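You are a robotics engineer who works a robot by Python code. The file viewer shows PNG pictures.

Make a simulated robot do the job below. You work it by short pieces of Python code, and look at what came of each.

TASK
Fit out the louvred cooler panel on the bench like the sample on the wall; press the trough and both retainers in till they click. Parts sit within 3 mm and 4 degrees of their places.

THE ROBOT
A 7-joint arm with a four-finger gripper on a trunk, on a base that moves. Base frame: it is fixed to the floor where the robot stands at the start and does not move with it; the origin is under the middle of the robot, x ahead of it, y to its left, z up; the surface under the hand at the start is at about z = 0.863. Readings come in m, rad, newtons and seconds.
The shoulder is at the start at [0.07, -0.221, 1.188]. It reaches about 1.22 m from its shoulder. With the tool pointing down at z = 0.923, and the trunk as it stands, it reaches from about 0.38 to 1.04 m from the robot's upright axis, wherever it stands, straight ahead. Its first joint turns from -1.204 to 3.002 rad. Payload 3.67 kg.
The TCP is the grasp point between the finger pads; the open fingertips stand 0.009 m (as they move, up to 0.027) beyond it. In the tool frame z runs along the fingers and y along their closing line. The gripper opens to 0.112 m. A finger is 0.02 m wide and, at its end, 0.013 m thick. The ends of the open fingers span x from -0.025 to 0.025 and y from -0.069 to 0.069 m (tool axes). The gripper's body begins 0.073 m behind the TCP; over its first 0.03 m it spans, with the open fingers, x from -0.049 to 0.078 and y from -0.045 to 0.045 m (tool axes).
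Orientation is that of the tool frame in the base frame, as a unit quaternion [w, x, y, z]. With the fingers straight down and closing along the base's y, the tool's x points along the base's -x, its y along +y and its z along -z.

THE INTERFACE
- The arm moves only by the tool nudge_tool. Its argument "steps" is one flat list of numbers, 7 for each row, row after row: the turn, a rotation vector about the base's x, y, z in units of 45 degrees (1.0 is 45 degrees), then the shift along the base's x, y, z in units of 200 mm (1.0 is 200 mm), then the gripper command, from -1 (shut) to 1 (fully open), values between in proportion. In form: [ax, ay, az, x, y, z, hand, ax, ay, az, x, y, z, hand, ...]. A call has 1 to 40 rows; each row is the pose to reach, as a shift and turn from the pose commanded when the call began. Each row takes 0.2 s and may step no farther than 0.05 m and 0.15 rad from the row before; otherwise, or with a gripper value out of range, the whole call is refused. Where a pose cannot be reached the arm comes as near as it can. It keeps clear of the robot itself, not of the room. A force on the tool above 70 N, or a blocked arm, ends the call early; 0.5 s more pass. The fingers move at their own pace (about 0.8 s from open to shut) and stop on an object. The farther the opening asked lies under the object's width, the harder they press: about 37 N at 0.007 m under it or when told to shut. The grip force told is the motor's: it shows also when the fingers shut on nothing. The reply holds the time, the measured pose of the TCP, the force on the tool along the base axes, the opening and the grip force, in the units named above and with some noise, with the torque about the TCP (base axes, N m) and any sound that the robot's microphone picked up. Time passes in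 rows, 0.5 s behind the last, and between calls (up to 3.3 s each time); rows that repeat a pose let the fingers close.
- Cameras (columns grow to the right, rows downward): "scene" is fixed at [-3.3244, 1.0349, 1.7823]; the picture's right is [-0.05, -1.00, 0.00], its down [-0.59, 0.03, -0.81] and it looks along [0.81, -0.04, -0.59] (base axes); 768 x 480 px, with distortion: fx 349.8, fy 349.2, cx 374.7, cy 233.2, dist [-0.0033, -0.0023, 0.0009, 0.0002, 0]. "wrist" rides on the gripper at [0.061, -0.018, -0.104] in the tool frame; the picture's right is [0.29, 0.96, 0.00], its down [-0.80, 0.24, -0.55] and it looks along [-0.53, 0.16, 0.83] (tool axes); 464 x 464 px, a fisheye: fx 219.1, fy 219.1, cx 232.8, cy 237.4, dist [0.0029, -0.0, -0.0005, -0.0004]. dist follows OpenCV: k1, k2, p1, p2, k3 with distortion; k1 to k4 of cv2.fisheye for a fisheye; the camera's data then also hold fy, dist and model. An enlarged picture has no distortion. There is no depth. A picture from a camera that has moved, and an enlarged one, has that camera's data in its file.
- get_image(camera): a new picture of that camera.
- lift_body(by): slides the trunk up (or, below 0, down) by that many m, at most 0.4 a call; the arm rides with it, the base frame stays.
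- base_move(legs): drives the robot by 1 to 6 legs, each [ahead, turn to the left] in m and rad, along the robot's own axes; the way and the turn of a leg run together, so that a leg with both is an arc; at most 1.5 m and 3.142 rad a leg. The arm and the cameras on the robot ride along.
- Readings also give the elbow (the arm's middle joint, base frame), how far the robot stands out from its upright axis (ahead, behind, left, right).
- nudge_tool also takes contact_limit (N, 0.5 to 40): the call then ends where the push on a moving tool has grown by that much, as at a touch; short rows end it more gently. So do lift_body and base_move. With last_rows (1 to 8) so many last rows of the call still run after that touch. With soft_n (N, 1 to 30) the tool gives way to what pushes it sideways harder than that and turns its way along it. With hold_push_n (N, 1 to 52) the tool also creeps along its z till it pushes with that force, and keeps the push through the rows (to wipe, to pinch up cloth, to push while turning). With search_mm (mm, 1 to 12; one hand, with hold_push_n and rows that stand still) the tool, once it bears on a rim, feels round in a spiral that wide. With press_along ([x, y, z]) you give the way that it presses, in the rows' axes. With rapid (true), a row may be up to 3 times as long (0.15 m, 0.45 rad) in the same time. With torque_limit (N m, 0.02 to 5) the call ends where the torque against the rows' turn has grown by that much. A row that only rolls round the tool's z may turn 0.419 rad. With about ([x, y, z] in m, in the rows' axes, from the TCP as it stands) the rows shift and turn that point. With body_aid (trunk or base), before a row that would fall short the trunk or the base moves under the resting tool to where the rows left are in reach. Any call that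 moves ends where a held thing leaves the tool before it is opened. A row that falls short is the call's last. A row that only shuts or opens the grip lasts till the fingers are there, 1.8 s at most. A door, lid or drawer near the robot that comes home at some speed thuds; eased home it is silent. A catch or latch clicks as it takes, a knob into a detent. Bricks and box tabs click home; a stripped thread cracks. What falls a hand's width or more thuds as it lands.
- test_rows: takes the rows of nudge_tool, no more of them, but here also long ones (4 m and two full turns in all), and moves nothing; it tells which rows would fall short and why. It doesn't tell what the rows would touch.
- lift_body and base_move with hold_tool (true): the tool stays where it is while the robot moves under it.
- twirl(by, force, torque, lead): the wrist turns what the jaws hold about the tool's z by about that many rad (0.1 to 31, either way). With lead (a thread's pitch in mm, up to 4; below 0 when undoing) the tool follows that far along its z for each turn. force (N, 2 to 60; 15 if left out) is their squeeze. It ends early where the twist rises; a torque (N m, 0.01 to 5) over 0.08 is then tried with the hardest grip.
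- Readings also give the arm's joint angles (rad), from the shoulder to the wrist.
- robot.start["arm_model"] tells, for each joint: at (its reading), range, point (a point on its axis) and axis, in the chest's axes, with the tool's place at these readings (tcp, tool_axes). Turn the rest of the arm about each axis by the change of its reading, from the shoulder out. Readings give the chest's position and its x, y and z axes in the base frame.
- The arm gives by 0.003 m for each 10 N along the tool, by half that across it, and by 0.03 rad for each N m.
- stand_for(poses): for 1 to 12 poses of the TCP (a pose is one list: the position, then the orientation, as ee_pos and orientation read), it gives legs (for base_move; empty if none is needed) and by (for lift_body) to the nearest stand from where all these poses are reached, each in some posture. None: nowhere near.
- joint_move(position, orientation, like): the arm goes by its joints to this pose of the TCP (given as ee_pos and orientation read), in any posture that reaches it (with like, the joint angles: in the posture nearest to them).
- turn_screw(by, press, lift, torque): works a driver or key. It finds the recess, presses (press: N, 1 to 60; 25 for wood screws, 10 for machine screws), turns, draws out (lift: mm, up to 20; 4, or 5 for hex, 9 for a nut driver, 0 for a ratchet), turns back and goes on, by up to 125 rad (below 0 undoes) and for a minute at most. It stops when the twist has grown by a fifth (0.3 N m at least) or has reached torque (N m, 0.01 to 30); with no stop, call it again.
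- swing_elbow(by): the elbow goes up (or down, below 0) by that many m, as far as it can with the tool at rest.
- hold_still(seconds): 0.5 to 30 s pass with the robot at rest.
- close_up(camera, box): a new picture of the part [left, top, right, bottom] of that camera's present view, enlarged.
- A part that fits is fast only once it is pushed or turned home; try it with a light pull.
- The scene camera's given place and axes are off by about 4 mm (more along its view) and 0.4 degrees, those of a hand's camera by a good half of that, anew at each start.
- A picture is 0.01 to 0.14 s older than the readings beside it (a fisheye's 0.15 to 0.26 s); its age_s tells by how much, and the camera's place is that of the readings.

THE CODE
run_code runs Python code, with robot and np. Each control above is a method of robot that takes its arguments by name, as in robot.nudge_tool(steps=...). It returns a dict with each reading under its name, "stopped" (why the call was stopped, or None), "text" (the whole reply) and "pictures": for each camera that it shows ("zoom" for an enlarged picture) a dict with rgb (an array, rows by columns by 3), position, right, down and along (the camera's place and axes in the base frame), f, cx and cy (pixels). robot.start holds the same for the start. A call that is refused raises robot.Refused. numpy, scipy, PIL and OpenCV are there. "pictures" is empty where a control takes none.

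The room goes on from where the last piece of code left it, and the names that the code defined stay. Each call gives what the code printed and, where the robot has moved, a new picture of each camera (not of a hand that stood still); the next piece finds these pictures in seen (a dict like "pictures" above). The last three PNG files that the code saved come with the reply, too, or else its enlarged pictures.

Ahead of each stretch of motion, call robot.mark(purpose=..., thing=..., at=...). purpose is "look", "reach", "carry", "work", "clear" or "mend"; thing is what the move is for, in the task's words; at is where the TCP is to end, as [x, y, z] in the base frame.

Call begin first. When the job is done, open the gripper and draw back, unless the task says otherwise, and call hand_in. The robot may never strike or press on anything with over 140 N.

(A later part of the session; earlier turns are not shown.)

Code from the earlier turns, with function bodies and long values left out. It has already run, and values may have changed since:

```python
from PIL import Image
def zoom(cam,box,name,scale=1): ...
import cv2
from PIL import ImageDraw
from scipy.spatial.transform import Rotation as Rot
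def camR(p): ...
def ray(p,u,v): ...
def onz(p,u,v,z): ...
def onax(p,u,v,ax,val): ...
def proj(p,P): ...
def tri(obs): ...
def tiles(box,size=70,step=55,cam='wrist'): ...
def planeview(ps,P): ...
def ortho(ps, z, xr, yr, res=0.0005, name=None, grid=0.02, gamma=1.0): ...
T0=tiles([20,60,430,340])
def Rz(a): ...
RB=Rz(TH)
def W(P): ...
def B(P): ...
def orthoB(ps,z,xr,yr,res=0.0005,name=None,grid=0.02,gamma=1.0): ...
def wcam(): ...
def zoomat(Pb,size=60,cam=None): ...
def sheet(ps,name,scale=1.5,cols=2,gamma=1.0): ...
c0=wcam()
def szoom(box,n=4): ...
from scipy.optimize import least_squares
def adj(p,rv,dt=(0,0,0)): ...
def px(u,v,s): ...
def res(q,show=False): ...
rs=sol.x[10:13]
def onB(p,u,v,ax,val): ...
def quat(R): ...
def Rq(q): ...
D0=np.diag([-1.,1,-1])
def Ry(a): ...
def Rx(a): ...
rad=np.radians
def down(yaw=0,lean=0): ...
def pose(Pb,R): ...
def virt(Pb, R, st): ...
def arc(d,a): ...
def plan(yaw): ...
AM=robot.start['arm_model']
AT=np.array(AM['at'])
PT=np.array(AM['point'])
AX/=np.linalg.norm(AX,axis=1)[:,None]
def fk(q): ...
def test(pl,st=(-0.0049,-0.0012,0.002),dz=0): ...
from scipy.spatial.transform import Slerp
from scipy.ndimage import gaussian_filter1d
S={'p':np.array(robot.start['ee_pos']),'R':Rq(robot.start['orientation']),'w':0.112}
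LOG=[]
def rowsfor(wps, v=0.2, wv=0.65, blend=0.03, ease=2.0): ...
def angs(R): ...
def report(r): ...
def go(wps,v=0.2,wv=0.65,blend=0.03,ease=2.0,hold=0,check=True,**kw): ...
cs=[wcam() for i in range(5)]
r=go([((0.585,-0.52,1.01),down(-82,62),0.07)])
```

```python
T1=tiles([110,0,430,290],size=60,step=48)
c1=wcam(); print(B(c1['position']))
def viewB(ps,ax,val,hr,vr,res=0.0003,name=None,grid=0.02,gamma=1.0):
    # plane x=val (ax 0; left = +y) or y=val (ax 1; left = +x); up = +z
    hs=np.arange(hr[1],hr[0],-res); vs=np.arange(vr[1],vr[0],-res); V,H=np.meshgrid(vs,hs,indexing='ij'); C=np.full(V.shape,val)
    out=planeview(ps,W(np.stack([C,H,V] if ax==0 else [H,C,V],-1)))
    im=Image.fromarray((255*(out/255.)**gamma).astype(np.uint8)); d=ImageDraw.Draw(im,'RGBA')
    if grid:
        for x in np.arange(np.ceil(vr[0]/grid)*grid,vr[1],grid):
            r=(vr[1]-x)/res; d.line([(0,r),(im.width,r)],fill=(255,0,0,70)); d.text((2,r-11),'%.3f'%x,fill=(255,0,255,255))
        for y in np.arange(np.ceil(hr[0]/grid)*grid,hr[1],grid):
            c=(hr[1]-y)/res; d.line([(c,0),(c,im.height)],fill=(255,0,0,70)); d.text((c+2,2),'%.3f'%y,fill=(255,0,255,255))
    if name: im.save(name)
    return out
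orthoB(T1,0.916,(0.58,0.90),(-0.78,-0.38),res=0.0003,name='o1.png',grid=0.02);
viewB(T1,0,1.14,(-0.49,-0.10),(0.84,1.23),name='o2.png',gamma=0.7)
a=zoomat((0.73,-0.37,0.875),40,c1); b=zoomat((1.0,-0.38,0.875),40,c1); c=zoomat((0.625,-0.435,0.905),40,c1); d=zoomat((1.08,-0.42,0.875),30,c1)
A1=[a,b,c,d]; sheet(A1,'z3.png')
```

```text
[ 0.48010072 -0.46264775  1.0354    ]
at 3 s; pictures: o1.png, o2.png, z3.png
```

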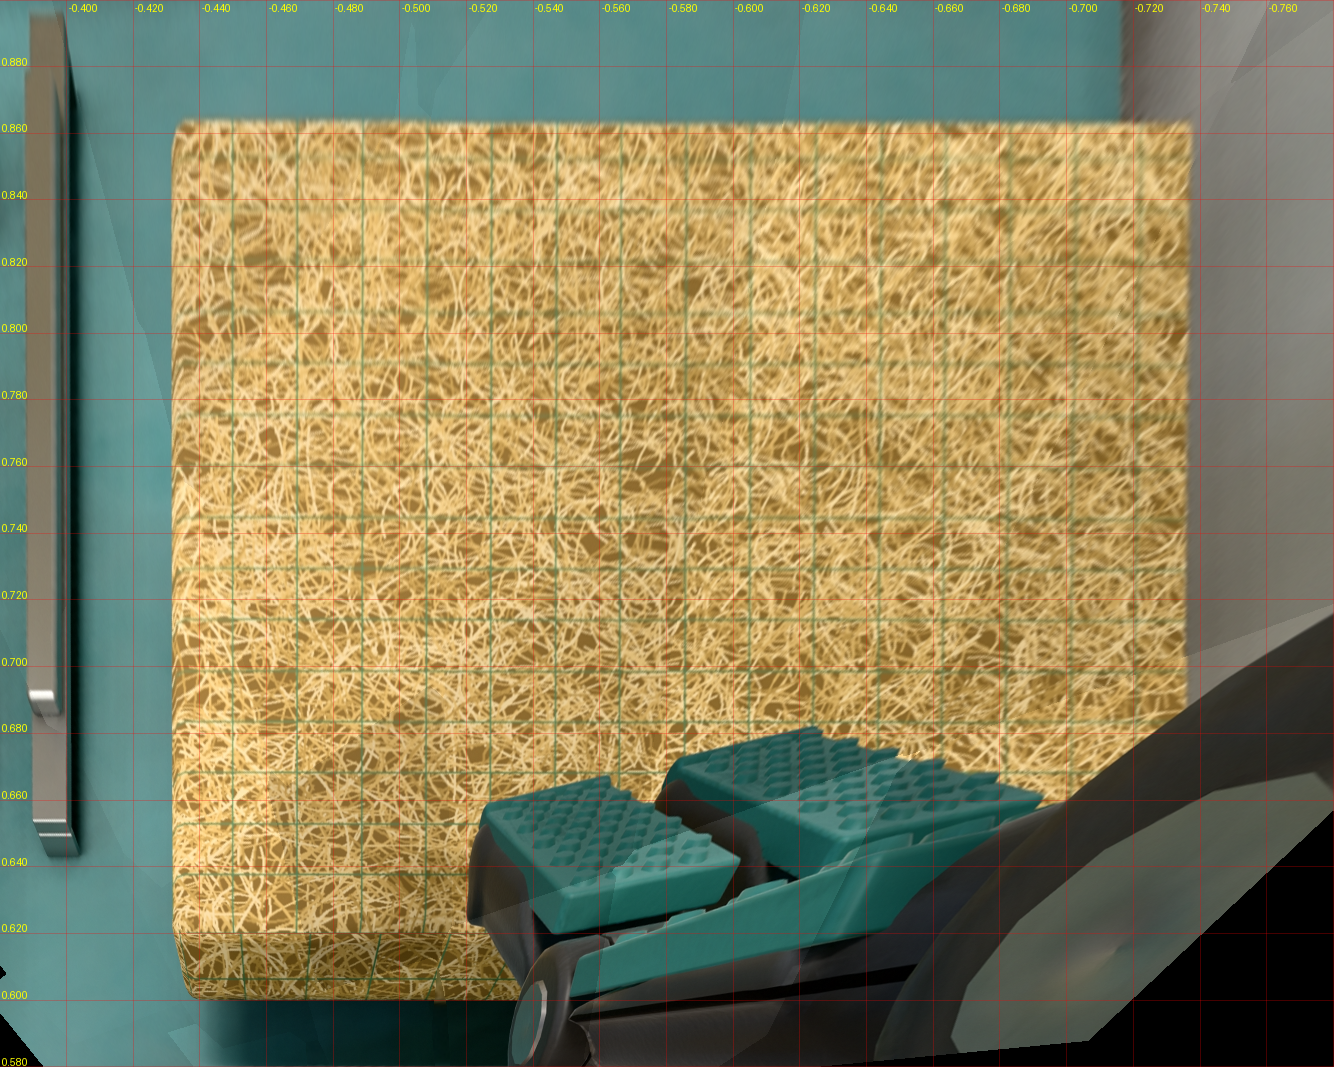

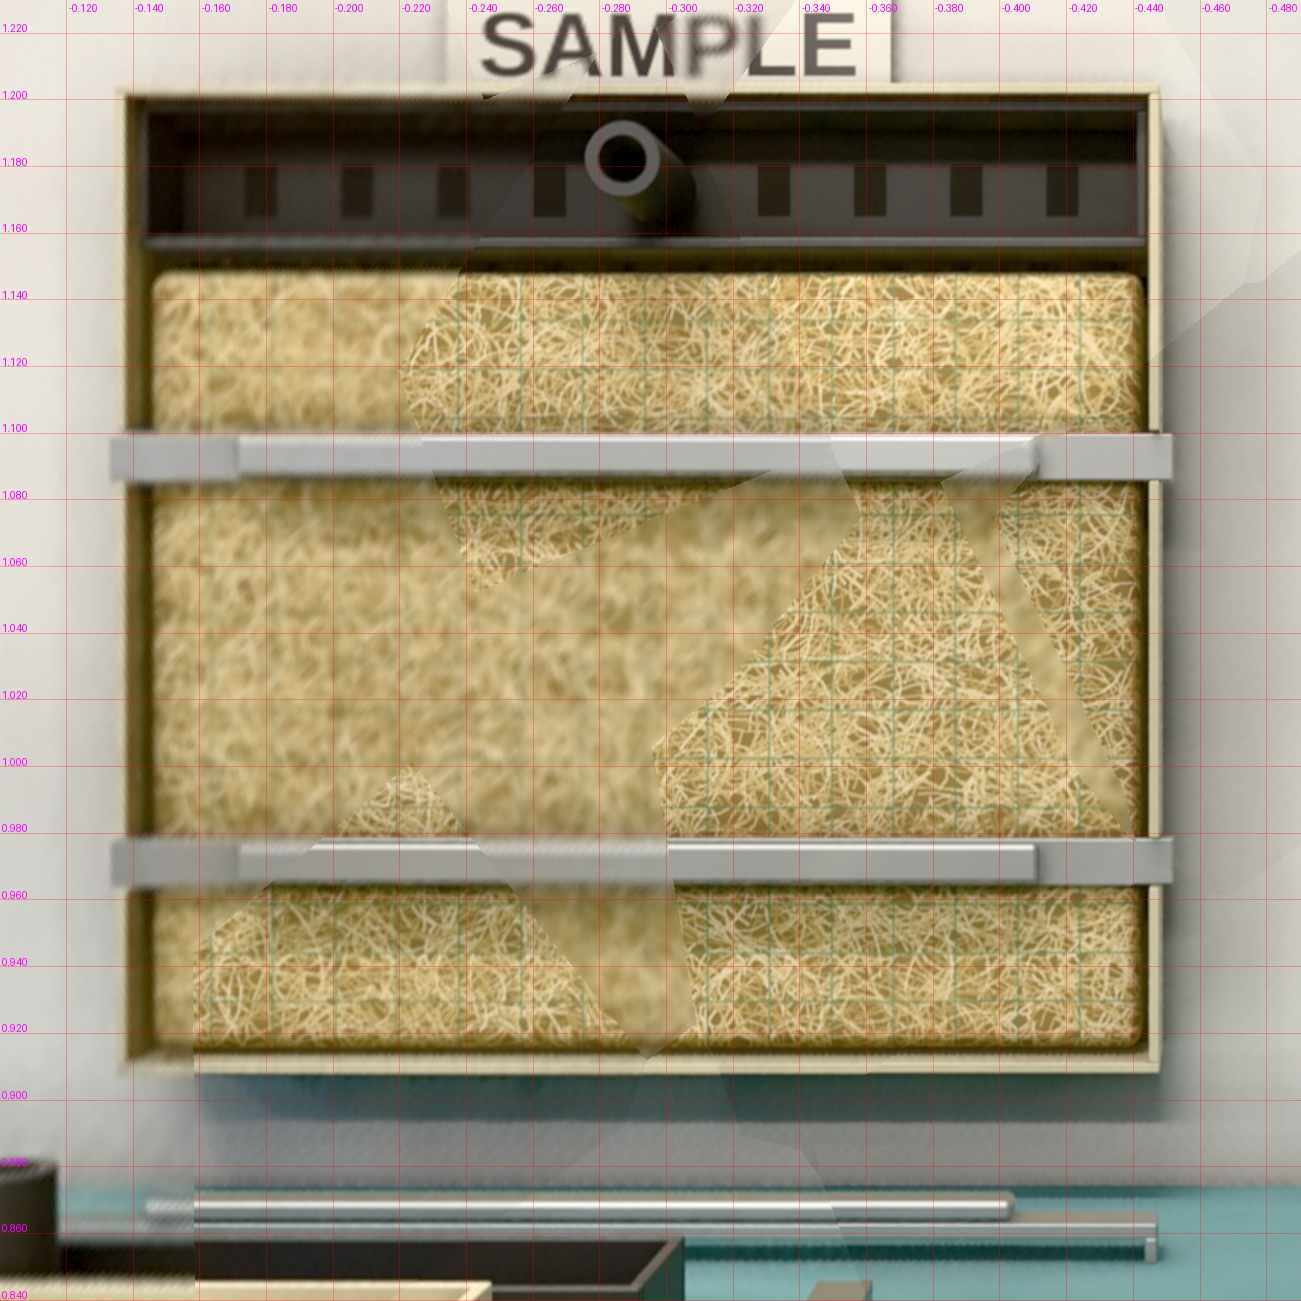

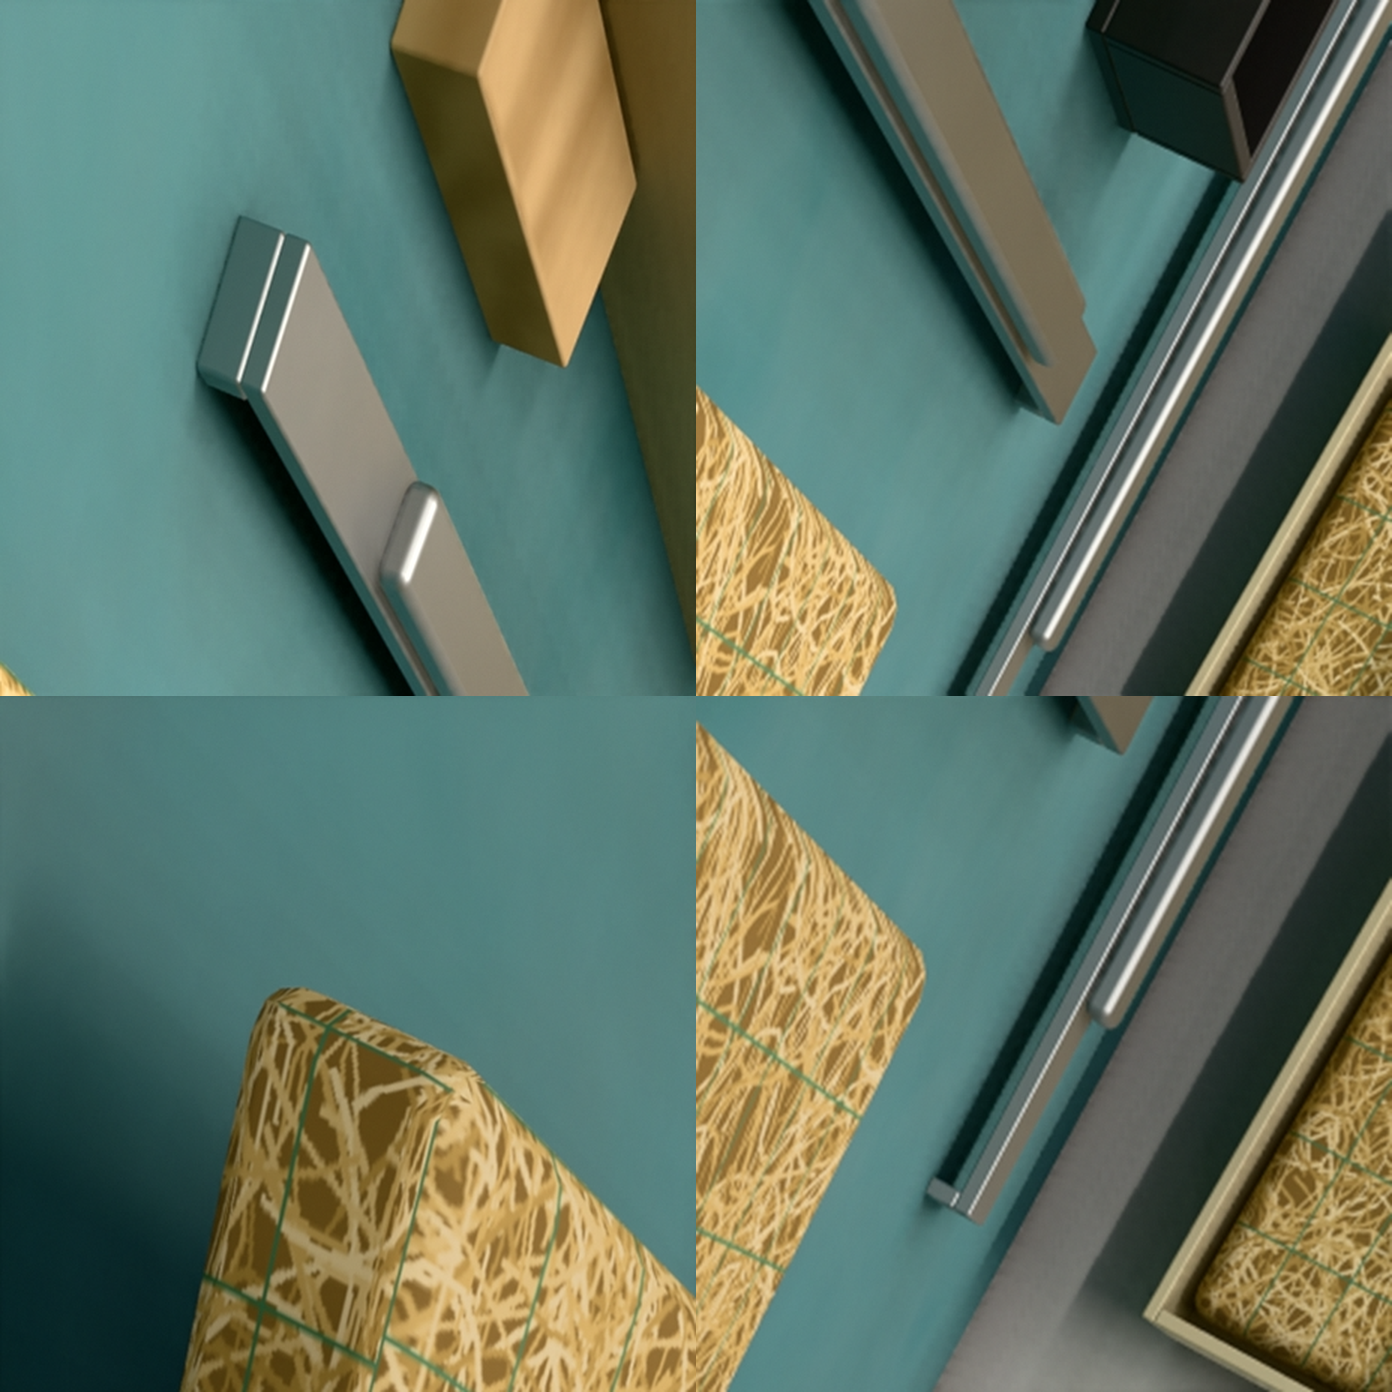

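```python
def planeview(ps,P):
    out=np.zeros(P.shape[:2]+(3,),np.float32); best=np.full(P.shape[:2],-1.)
    for p in ps:
        uv=proj(p,P).astype(np.float32); h,w=p['rgb'].shape[:2]
        m=np.minimum(np.minimum(uv[...,0],w-1-uv[...,0]),np.minimum(uv[...,1],h-1-uv[...,1]))
        sc=m+min(p['f'],1400)
        sel=(m>1)&(sc>best)
        if not sel.any(): continue
        im=cv2.remap(p['rgb'],np.clip(uv[...,0],-10,5000),np.clip(uv[...,1],-10,5000),cv2.INTER_CUBIC)
        out[sel]=im[sel];best[sel]=sc[sel]
    return out.astype(np.uint8)
def match(Ta,Tb,z,xr,yr,res=0.0003,ps=45,sr=22,thr=0.6):
    hp=lambda im:(lambda g:cv2.GaussianBlur(g,(0,0),2)-cv2.GaussianBlur(g,(0,0),12))(im.astype(np.float32).mean(2))
    a0=orthoB(Ta,z,xr,yr,res,grid=0);b0=orthoB(Tb,z,xr,yr,res,grid=0);a=hp(a0);b=hp(b0);out=[]
    ok=lambda im:(im[...,0].astype(int)-im[...,2]>25)
    ma,mb=ok(a0),ok(b0)
    for r in range(ps+sr,a.shape[0]-ps-sr,50):
        for c in range(ps+sr,a.shape[1]-ps-sr,50):
            if ma[r-ps:r+ps,c-ps:c+ps].mean()<0.98 or mb[r-ps:r+ps,c-ps:c+ps].mean()<0.98: continue
            m=cv2.matchTemplate(b[r-ps-sr:r+ps+sr+1,c-ps-sr:c+ps+sr+1],a[r-ps:r+ps+1,c-ps:c+ps+1],cv2.TM_CCOEFF_NORMED)
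            i,j=np.unravel_index(m.argmax(),m.shape)
            if m[i,j]<thr or i in(0,2*sr) or j in(0,2*sr): continue
            di=(m[i-1,j]-m[i+1,j])/(2*(m[i-1,j]-2*m[i,j]+m[i+1,j]));dj=(m[i,j-1]-m[i,j+1])/(2*(m[i,j-1]-2*m[i,j]+m[i,j+1]))
            out.append([[xr[1]-r*res,yr[1]-c*res,z],[xr[1]-(r+i+di-sr)*res,yr[1]-(c+j+dj-sr)*res,z]])
    return np.array(out)
M01=match(T0,T1,0.918,(0.615,0.855),(-0.73,-0.43))
print(len(M01))
for m in M01[::4]: print(m[0].round(3),((m[1]-m[0])*1000).round(1))
def camdir(c,Pb): d=(W(Pb)-c['position'])@camR(c); return d/np.linalg.norm(d,axis=-1,keepdims=True)
def fix(c,h,e=None):
    R=camR(c); q=dict(c); R2=R@Rot.from_rotvec(h[:3]).as_matrix(); pos=np.array(c['position'])+R@h[3:6]
    if e is not None: R2=Rot.from_rotvec(e[:3]).as_matrix()@R2; pos=pos+e[3:]
    q['right'],q['down'],q['along']=R2.T; q['position']=pos; return q
def hit(c,d,ax,val):
    D=B(d@camR(c).T); o=B(c['position']); return o+D*((val-o[ax])/D[...,ax])[...,None]
d0,d1=camdir(c0,M01[:,0]),camdir(c1,M01[:,1])
def res(q):
    h=q[1:7]
    r=(hit(fix(c0,h,q[7:13]),d0,2,q[0])-hit(fix(c1,h,q[13:19]),d1,2,q[0]))[:,:2].ravel()/0.0002
    return np.r_[r,h[:3]/0.003,h[3:]/0.002,q[7:10]/0.0007,q[10:13]/0.0002,q[13:16]/0.0007,q[16:19]/0.0002]
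sol=least_squares(res,np.r_[0.918,np.zeros(18)],x_scale=0.001); print(sol.x.round(4),np.sqrt(np.mean(sol.fun**2))); print(np.sqrt(np.diag(np.linalg.inv(sol.jac.T@sol.jac))).round(4))
```

```text
24
[ 0.805 -0.45   0.918] [ 6.1 -0.7  0. ]
[ 0.805 -0.51   0.918] [ 5.9 -2.2  0. ]
[ 0.79  -0.495  0.918] [ 5.6 -1.8  0. ]
[ 0.775 -0.465  0.918] [ 5.2 -1.1  0. ]
[ 0.76  -0.45   0.918] [ 4.7 -0.8  0. ]
[ 0.73  -0.45   0.918] [ 3.9 -0.8  0. ]
[ 9.185e-01 -2.000e-04 -2.000e-03 -2.200e-03 -6.000e-04 -1.600e-03
 -2.000e-04  2.000e-04 -1.000e-04 -2.000e-04 -0.000e+00 -0.000e+00
  0.000e+00 -3.000e-04  2.000e-04  1.000e-04  0.000e+00  0.000e+00
 -0.000e+00] 0.33303600816215856
[0.0012 0.0022 0.0014 0.0012 0.0013 0.001  0.0016 0.0007 0.0007 0.0007
 0.0002 0.0002 0.0002 0.0006 0.0006 0.0007 0.0002 0.0002 0.0002]
at 3 s; pictures: none, as the robot has not moved
```

```python
r=go([((0.565,-0.57,0.94),down(-90,85),0.045),((0.575,-0.58,0.907),down(-90,90),0.036)])
c2=wcam(); print(B(c2['position']))
T2=tiles([130,30,330,310],size=60,step=48)
viewB(T2,0,0.618,(-0.76,-0.40),(0.85,0.95),res=0.00025,name='o1.png',grid=0.01,gamma=0.7);
```

```text
t 5.3 B [ 0.5755 -0.5802  0.9065] cmd [ 0.575 -0.58   0.907] F [-0.4 -0.7 -0.5] T [ 0.01  0.   -0.02] w 0.0349 gf 0.1 stopped None
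   ('x', [0.0003, 1.0, -0.0032], 'y', [0.0031, 0.0032, 1.0], 'z', [1.0, -0.0003, -0.0031]) q [1.796, 0.785, 0.644, 1.957, -1.0, 0.909, 1.068] elbow [ 0.045 -0.725  1.246]
   {"joints allow a turn about the tool's z of": [4.189, -5.061]}
[ 0.47152322 -0.51893165  0.8888    ]
at 5 s; pictures: scene, wrist, o1.png
```

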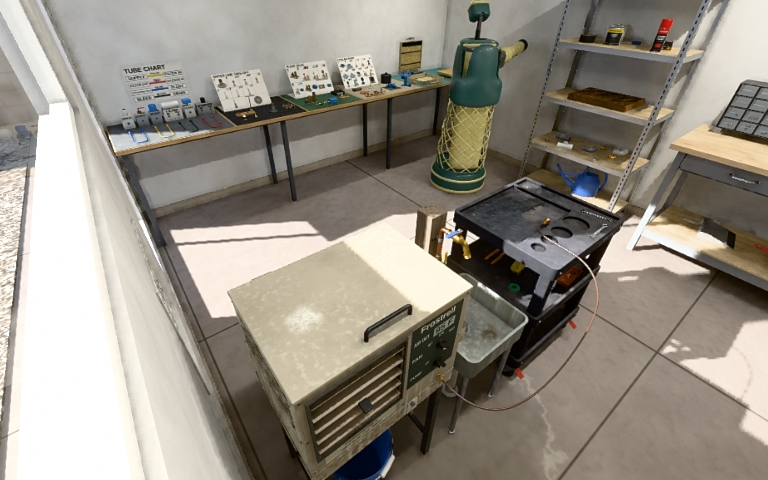

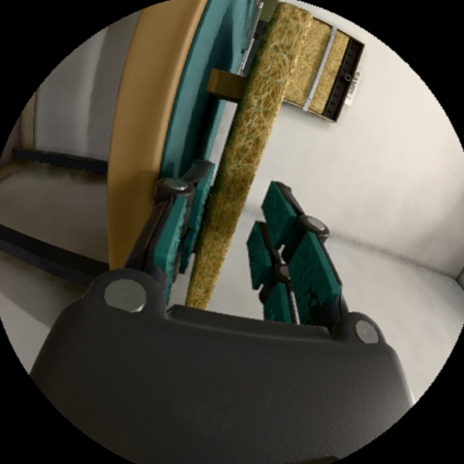

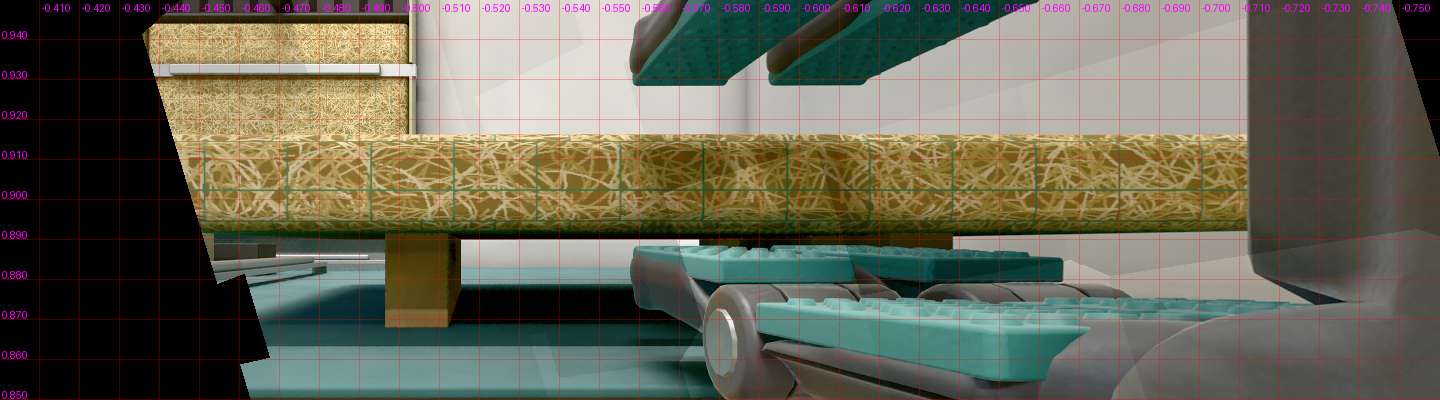

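```python
def ptiles(pts,size=40):
    c=wcam(); return [zoomat(P,size,c) for P in pts]
T2+=ptiles([(1.145,y,z) for y in(-0.17,-0.29,-0.41) for z in (1.04,1.11,1.18)]+[(0.618,-0.435,0.905),(0.618,-0.455,0.905)],36)
viewB(T2,0,0.618,(-0.56,-0.40),(0.85,0.95),res=0.00012,name='o1.png',grid=0.01,gamma=0.7);
r=go([((0.590,-0.5805,0.905),None,None),((0.621,-0.5805,0.905),None,None)],v=0.08,blend=0.01)
r=go([((0.621,-0.5805,0.905),None,0.012)],ease=0)
```

```text
t 6.5 B [ 0.6212 -0.5798  0.9034] cmd [ 0.621  -0.5805  0.905 ] F [ 0.1 -0.2  0.3] T [-0.    0.05  0.03] w 0.0349 gf 0.0 stopped None
   ('x', [0.0009, 1.0, -0.0013], 'y', [0.0025, 0.0013, 1.0], 'z', [1.0, -0.0009, -0.0025]) q [1.77, 0.71, 0.679, 1.871, -0.965, 0.895, 1.096] elbow [ 0.082 -0.715  1.242]
   {"joints allow a turn about the tool's z of": [4.363, -4.712]}
t 7.1 B [ 0.6207 -0.5818  0.9059] cmd [ 0.621  -0.5805  0.905 ] F [-0.4 -0.1  1.7] T [ 0.02 -0.02 -0.07] w 0.0252 gf 37.1 stopped None
   ('x', [0.0009, 1.0, -0.0013], 'y', [0.0025, 0.0013, 1.0], 'z', [1.0, -0.0009, -0.0025]) q [1.772, 0.712, 0.679, 1.871, -0.967, 0.897, 1.096] elbow [ 0.084 -0.717  1.24 ]
   {'mean force': [-0.1, -0.4, 0.81], "joints allow a turn about the tool's z of": [4.363, -4.712]}
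at 7 s; pictures: scene, wrist, o1.png
```

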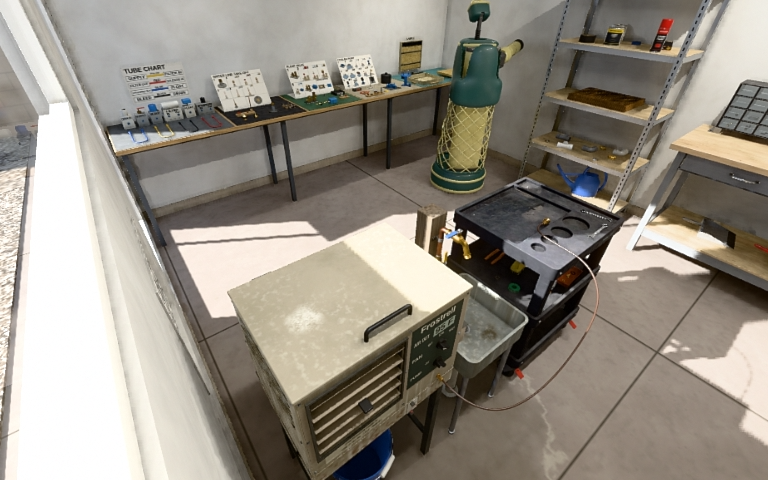

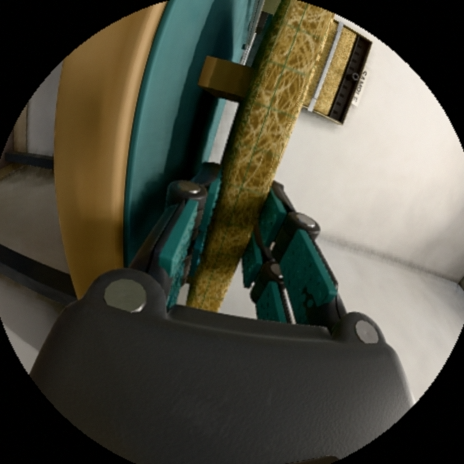

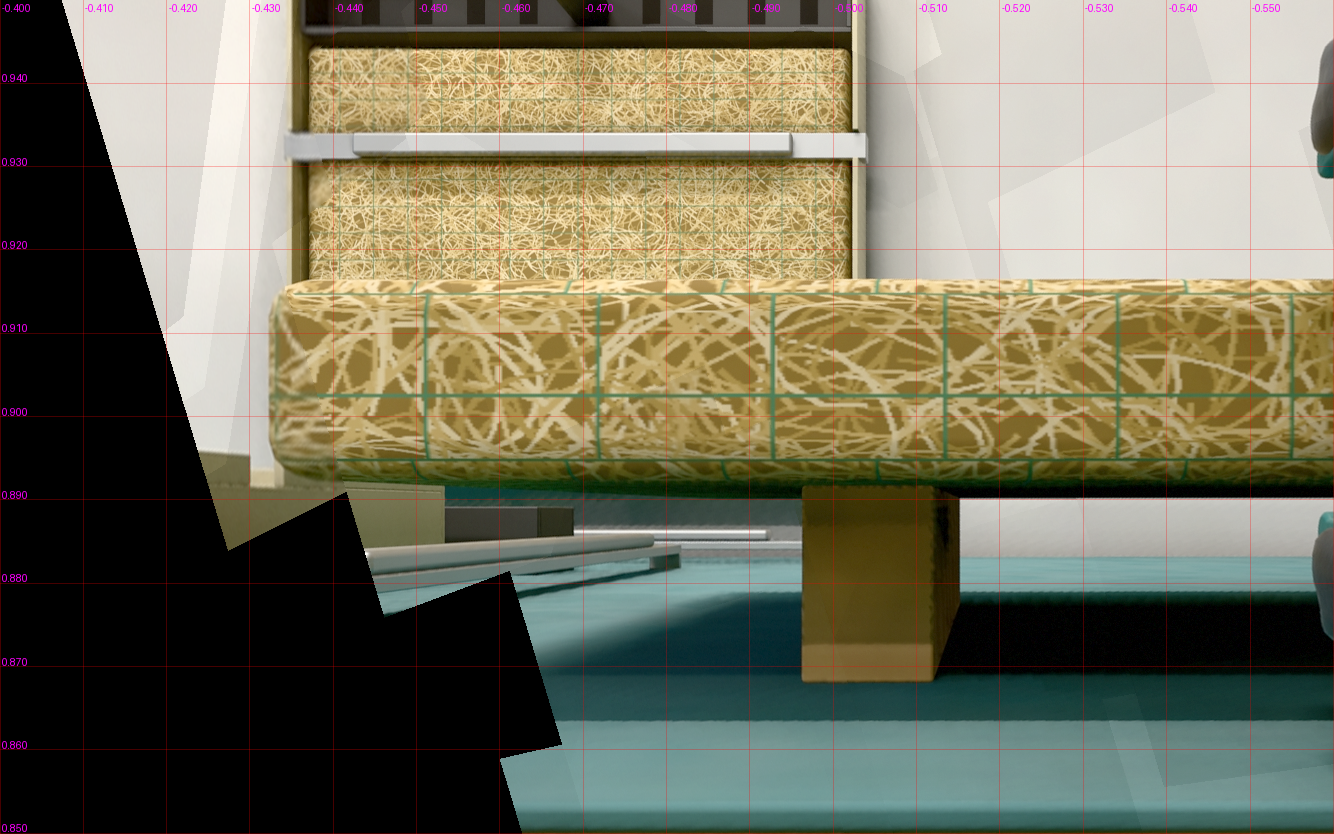

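```python
c3=wcam(); T3=tiles([180,0,380,200],size=50,step=40)
RC=np.array([[0.2880,0.9576,0],[-0.7977,0.2399,-0.5532],[-0.5297,0.1593,0.8331]]).T
Rs_=[Rq(robot.start['orientation']),Rq(LOG[0]['orientation']),Rq(LOG[1]['orientation']),Rq(LOG[3]['orientation'])]
Ps_=[robot.start['ee_pos'],LOG[0]['ee_pos'],LOG[1]['ee_pos'],LOG[3]['ee_pos']]
for R,p,c in zip(Rs_,Ps_,[c0,c1,c2,c3]): print((R.T@(c['position']-np.array(p))).round(4),(R.T@camR(c)).T.round(4).tolist())
print(robot.get_image(camera='wrist')['text'])
def grid3(ax,val,ar,br,res):
    A,Bb=np.meshgrid(np.arange(ar[1],ar[0],-res),np.arange(br[1],br[0],-res),indexing='ij'); L=[A,Bb]; L.insert(ax,np.full(A.shape,val)); return np.stack(L,-1)
def matchP(Ta,Tb,ax,val,ar,br,res=0.0003,ps=45,sr=22,thr=0.6,stp=50,mask=True):
    hp=lambda im:(lambda g:cv2.GaussianBlur(g,(0,0),2)-cv2.GaussianBlur(g,(0,0),12))(im.astype(np.float32).mean(2))
    G=grid3(ax,val,ar,br,res); a0=planeview(Ta,W(G));b0=planeview(Tb,W(G));a=hp(a0);b=hp(b0);out=[]
    ok=lambda im:(im[...,0].astype(int)-im[...,2]>20)
    ma,mb=ok(a0),ok(b0); e0=G[1,0]-G[0,0]; e1=G[0,1]-G[0,0]
    for r in range(ps+sr,a.shape[0]-ps-sr,stp):
        for c in range(ps+sr,a.shape[1]-ps-sr,stp):
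            if mask and (ma[r-ps:r+ps,c-ps:c+ps].mean()<0.9 or mb[r-ps:r+ps,c-ps:c+ps].mean()<0.9): continue
            m=cv2.matchTemplate(b[r-ps-sr:r+ps+sr+1,c-ps-sr:c+ps+sr+1],a[r-ps:r+ps+1,c-ps:c+ps+1],cv2.TM_CCOEFF_NORMED)
            i,j=np.unravel_index(m.argmax(),m.shape)
            if m[i,j]<thr or i in(0,2*sr) or j in(0,2*sr): continue
            di=(m[i-1,j]-m[i+1,j])/(2*(m[i-1,j]-2*m[i,j]+m[i+1,j]));dj=(m[i,j-1]-m[i,j+1])/(2*(m[i,j-1]-2*m[i,j]+m[i,j+1]))
            out.append([G[r,c],G[r,c]+e0*(i+di-sr)+e1*(j+dj-sr)])
    out=np.array(out)
    if len(out): dd=(out[:,1]-out[:,0])*1000; print(len(out),'shift mm',dd.mean(0).round(2),dd.std(0).round(2))
    else: print('none')
    return out
F21=matchP(T2,T1,0,0.618,(-0.52,-0.435),(0.893,0.917),res=0.00015,ps=40,sr=28,stp=20)
F23=matchP(T2,T3,0,0.618,(-0.555,-0.45),(0.893,0.917),res=0.00015,ps=40,sr=28,stp=20)
S21=matchP(T2,T1,0,1.155,(-0.44,-0.14),(1.02,1.15),res=0.0004,ps=35,sr=22,stp=40)
S23=matchP(T2,T3,0,1.155,(-0.44,-0.14),(1.09,1.155),res=0.0004,ps=35,sr=22,stp=40)
```

```text
[ 0.0606 -0.0178 -0.1023] [[0.2913, 0.9566, -0.002], [-0.7981, 0.2418, -0.5518], [-0.5274, 0.1624, 0.834]]
[ 0.061  -0.0168 -0.1045] [[0.2866, 0.958, 0.0008], [-0.7971, 0.2389, -0.5545], [-0.5314, 0.1584, 0.8322]]
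[ 0.0613 -0.0178 -0.104 ] [[0.2872, 0.9579, 0.0002], [-0.7972, 0.2392, -0.5543], [-0.531, 0.159, 0.8323]]
[ 0.0621 -0.0191 -0.1034] [[0.2876, 0.9577, -0.0029], [-0.798, 0.238, -0.5536], [-0.5295, 0.1615, 0.8328]]
taken
44 shift mm [ 0.   -1.16  2.48] [0.   0.04 0.03]
58 shift mm [ 0.   -0.49 -0.57] [0.   0.13 0.03]
48 shift mm [ 0.   -2.33  2.43] [0.   0.08 0.13]
32 shift mm [0.   0.08 1.51] [0.   0.15 0.29]
at 7 s; pictures: 216_zoom.png, 217_zoom.png, 218_zoom.png
```

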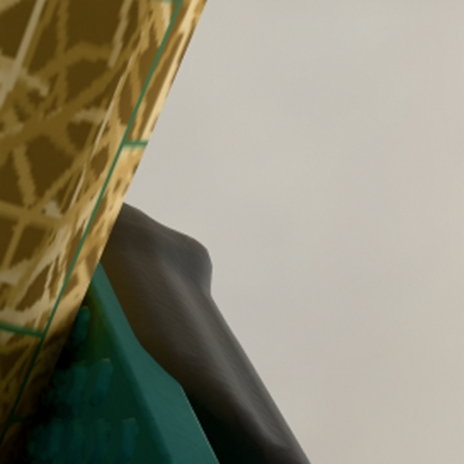

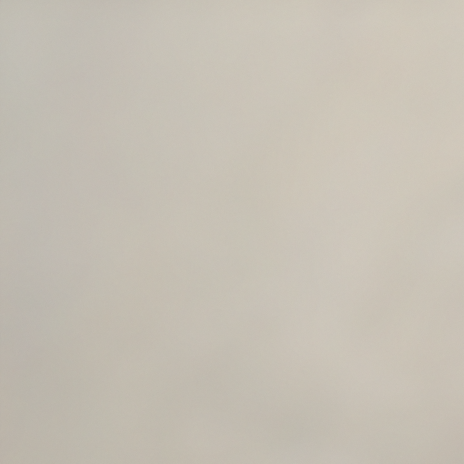

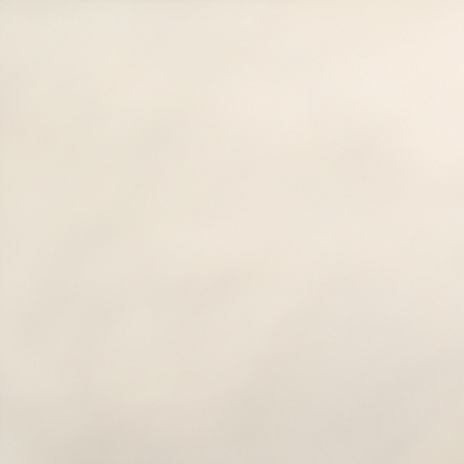

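```python
CS=[c0,c1,c2,c3]
PAIRS=[(0,1,M01,2,0),(2,1,F21,0,1),(2,1,S21,0,2),(2,3,S23,0,2),(2,3,F23,0,1)]
def hitp(c,d,ax,val,yaw):
    Rr=Rz(yaw); D=B(d@camR(c).T)@Rr; o=(B(c['position'])-[0,-0.45,0])@Rr; return o+D*((val-o[ax])/D[...,ax])[...,None]
def bundle(pairs,sr,st):
    dd=[(camdir(CS[a],M[:,0]),camdir(CS[b],M[:,1])) for a,b,M,ax,k in pairs]
    def res(q,show=False):
        h=q[4:10]; e=q[10:].reshape(-1,6); C=[fix(c,h,ee) for c,ee in zip(CS,e)]; r=[]
        for (a,b,M,ax,k),(da,db) in zip(pairs,dd):
            x=(hitp(C[a],da,ax,q[k],q[3])-hitp(C[b],db,ax,q[k],q[3])).ravel(); r.append(x/0.0002)
            if show: print('  rms mm',(np.sqrt(np.mean(x**2)*3)*1000).round(3))
        return np.r_[np.concatenate(r),h[:3]/0.004,h[3:]/0.002,(e[:,:3]/sr).ravel(),(e[:,3:]/st).ravel(),q[3]/0.005]
    sol=least_squares(res,np.r_[0.918,0.618,1.155,0,np.zeros(6+6*len(CS))],x_scale=0.001); res(sol.x,True)
    sd=np.sqrt(np.diag(np.linalg.inv(sol.jac.T@sol.jac)))
    print(sol.x[:10].round(4),'\n',sd[:10].round(4),'\n',(sol.x[10:].reshape(-1,6)*1000).round(1),sol.cost); return sol
np.set_printoptions(suppress=True,linewidth=160)
bundle(PAIRS[:4],1e-4,5e-5); bundle(PAIRS[:4],0.002,0.0007); bundle(PAIRS,0.002,0.0007);
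```

```text
rms mm 0.307
  rms mm 0.213
  rms mm 0.273
  rms mm 0.277
[ 0.9194  0.6198  1.1546 -0.0051 -0.0026  0.0019  0.0002 -0.0008 -0.0053 -0.0003] 
 [0.0005 0.0002 0.0006 0.0012 0.0005 0.0008 0.0006 0.0005 0.0005 0.0006] 
 [[ 0.1 -0.2  0.   0.1 -0.   0. ]
 [-0.3  0.5  0.6 -0.4  0.5 -0.3]
 [ 0.6 -0.4  0.   0.2 -0.4  0.3]
 [-0.2  0.2 -0.4  0.1 -0.  -0.1]] 375.3990698563259
  rms mm 0.091
  rms mm 0.031
  rms mm 0.079
  rms mm 0.135
[ 0.919   0.6192  1.1464  0.0003  0.0001 -0.0001 -0.0006  0.0002 -0.0016 -0.    ] 
 [0.0013 0.0012 0.0047 0.0023 0.0021 0.0016 0.0017 0.0013 0.0013 0.0015] 
 [[-0.7 -0.4 -0.  -0.  -0.2  0.2]
 [-1.3  2.1  0.5 -0.2  0.8 -0.5]
 [ 2.2 -0.7  0.5  0.3 -0.5  0.1]
 [-0.5 -1.7 -1.  -0.1 -0.1  0.2]] 17.90458074887651
  rms mm 0.091
  rms mm 0.031
  rms mm 0.078
  rms mm 0.139
  rms mm 0.06
[ 0.9191  0.6196  1.1476  0.0001  0.0002 -0.0005 -0.0007  0.0004 -0.0015  0.    ] 
 [0.0012 0.0011 0.0043 0.0022 0.0021 0.0016 0.0017 0.0013 0.0012 0.0015] 
 [[-0.6 -0.5 -0.1 -0.  -0.1  0.2]
 [-1.2  1.9  0.6 -0.2  0.9 -0.5]
 [ 2.3 -1.1  0.4  0.4 -0.5 -0.2]
 [-0.9 -0.9 -0.8 -0.2 -0.3  0.5]] 21.26108860163921
at 7 s; pictures: none, as the robot has not moved
```

```python
sol=bundle(PAIRS,0.002,0.0007); HC=sol.x[4:10]; EE=sol.x[10:].reshape(-1,6)
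FX=lambda T,e=None:[fix(p,HC,e) for p in T]
T0f,T1f,T2f,T3f=[FX(T,e) for T,e in zip([T0,T1,T2,T3],EE)]
ims=[]
for (x,y) in [(0.852,-0.432),(0.852,-0.73),(0.62,-0.432)]:
    orthoB(T1f,0.919,(x-0.02,x+0.02),(y-0.02,y+0.02),res=0.00007,name='t.png',grid=0.005); ims.append(Image.open('t.png').copy())
x,y=0.62,-0.73
orthoB(T0f,0.919,(x-0.02,x+0.02),(y-0.02,y+0.02),res=0.00007,name='t.png',grid=0.005); ims.append(Image.open('t.png').copy())
import os; os.remove('t.png')
sheet(ims,'o1.png',1)
```

```text
rms mm 0.091
  rms mm 0.031
  rms mm 0.078
  rms mm 0.139
  rms mm 0.06
[ 0.9191  0.6196  1.1476  0.0001  0.0002 -0.0005 -0.0007  0.0004 -0.0015  0.    ] 
 [0.0012 0.0011 0.0043 0.0022 0.0021 0.0016 0.0017 0.0013 0.0012 0.0015] 
 [[-0.6 -0.5 -0.1 -0.  -0.1  0.2]
 [-1.2  1.9  0.6 -0.2  0.9 -0.5]
 [ 2.3 -1.1  0.4  0.4 -0.5 -0.2]
 [-0.9 -0.9 -0.8 -0.2 -0.3  0.5]] 21.26108860163921
at 7 s; pictures: o1.png
```

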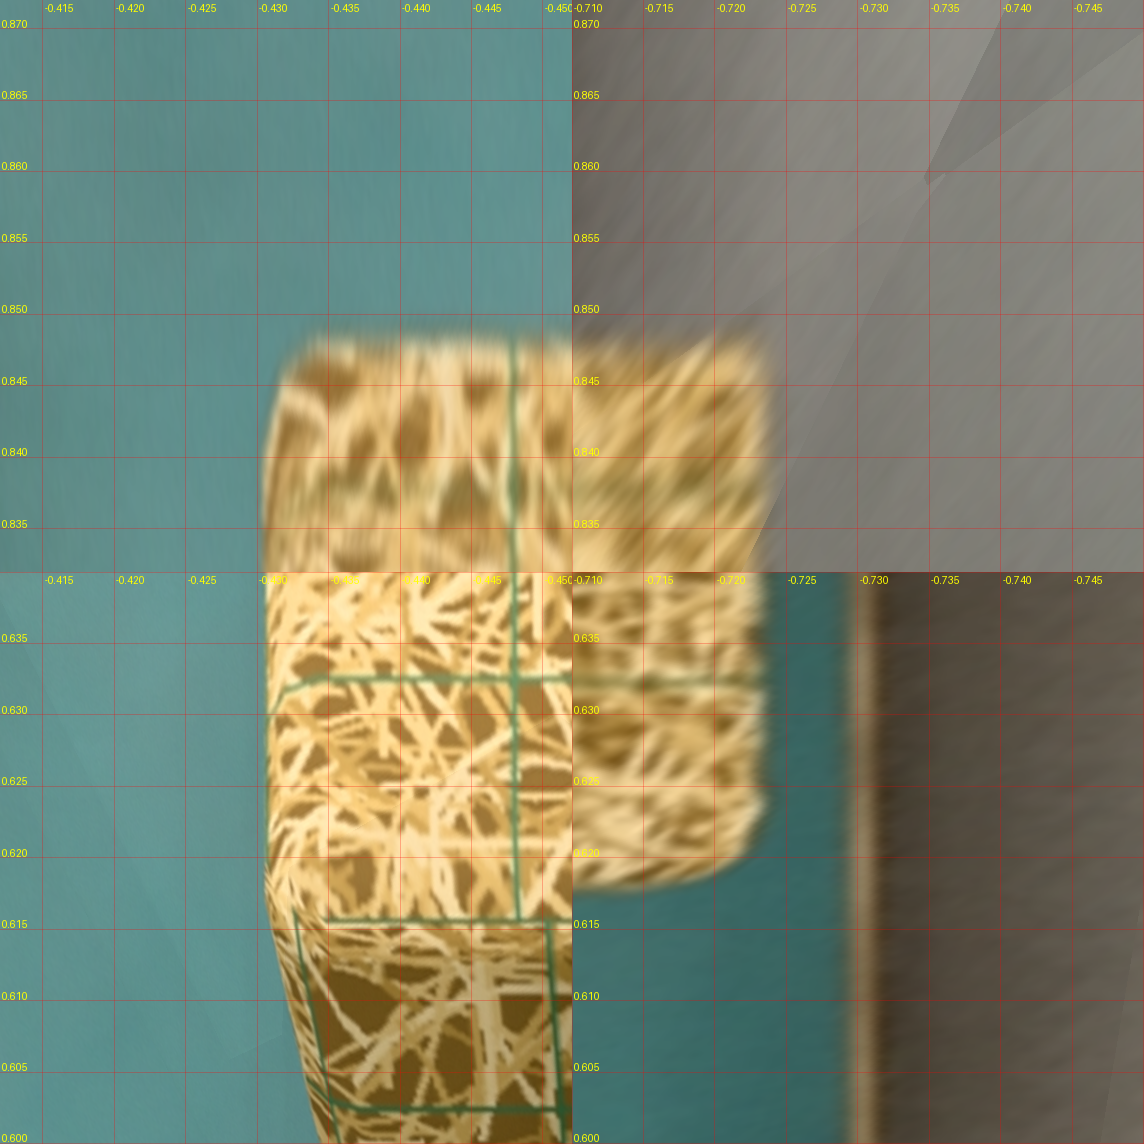

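```python
robot.mark(purpose='carry',thing='pad',at=W((0.600,-0.163,0.924)).tolist())
r=go([((0.619,-0.575,0.945),None,None),((0.612,-0.51,0.965),None,None),((0.601,-0.23,0.967),down(-90,87),None),((0.600,-0.163,0.96),down(-90,82),None)],v=0.18,hold=1)
c4=wcam(); print(B(c4['position']))
T4=tiles([90,0,330,300],size=60,step=48)
T4f=FX(T4)
orthoB(T4f,0.905,(0.60,0.95),(-0.35,0.02),res=0.0003,name='o1.png',grid=0.02,gamma=0.6);
s4=adj(szoom([404,62,450,90]),rs); sheet([s4],'z3.png',1.8,1,0.8)
```

```text
t 10.7 B [ 0.5991 -0.1626  0.9593] cmd [ 0.6   -0.163  0.96 ] F [ 0.2 -0.2 -0.8] T [ 0.03  0.15 -0.01] w 0.0252 gf 36.9 stopped None
   ('x', [-0.0061, 1.0, -0.0017], 'y', [0.1375, 0.0025, 0.9905], 'z', [0.9905, 0.0058, -0.1376]) q [1.74, 0.169, 0.944, 2.262, -0.187, 1.443, 0.55] elbow [ 0.321 -0.564  1.254]
   {"joints allow a turn about the tool's z of": [4.538, -1.571]}
[ 0.49445328 -0.10213642  0.956     ]
at 11 s; pictures: scene, wrist, o1.png, z3.png
```

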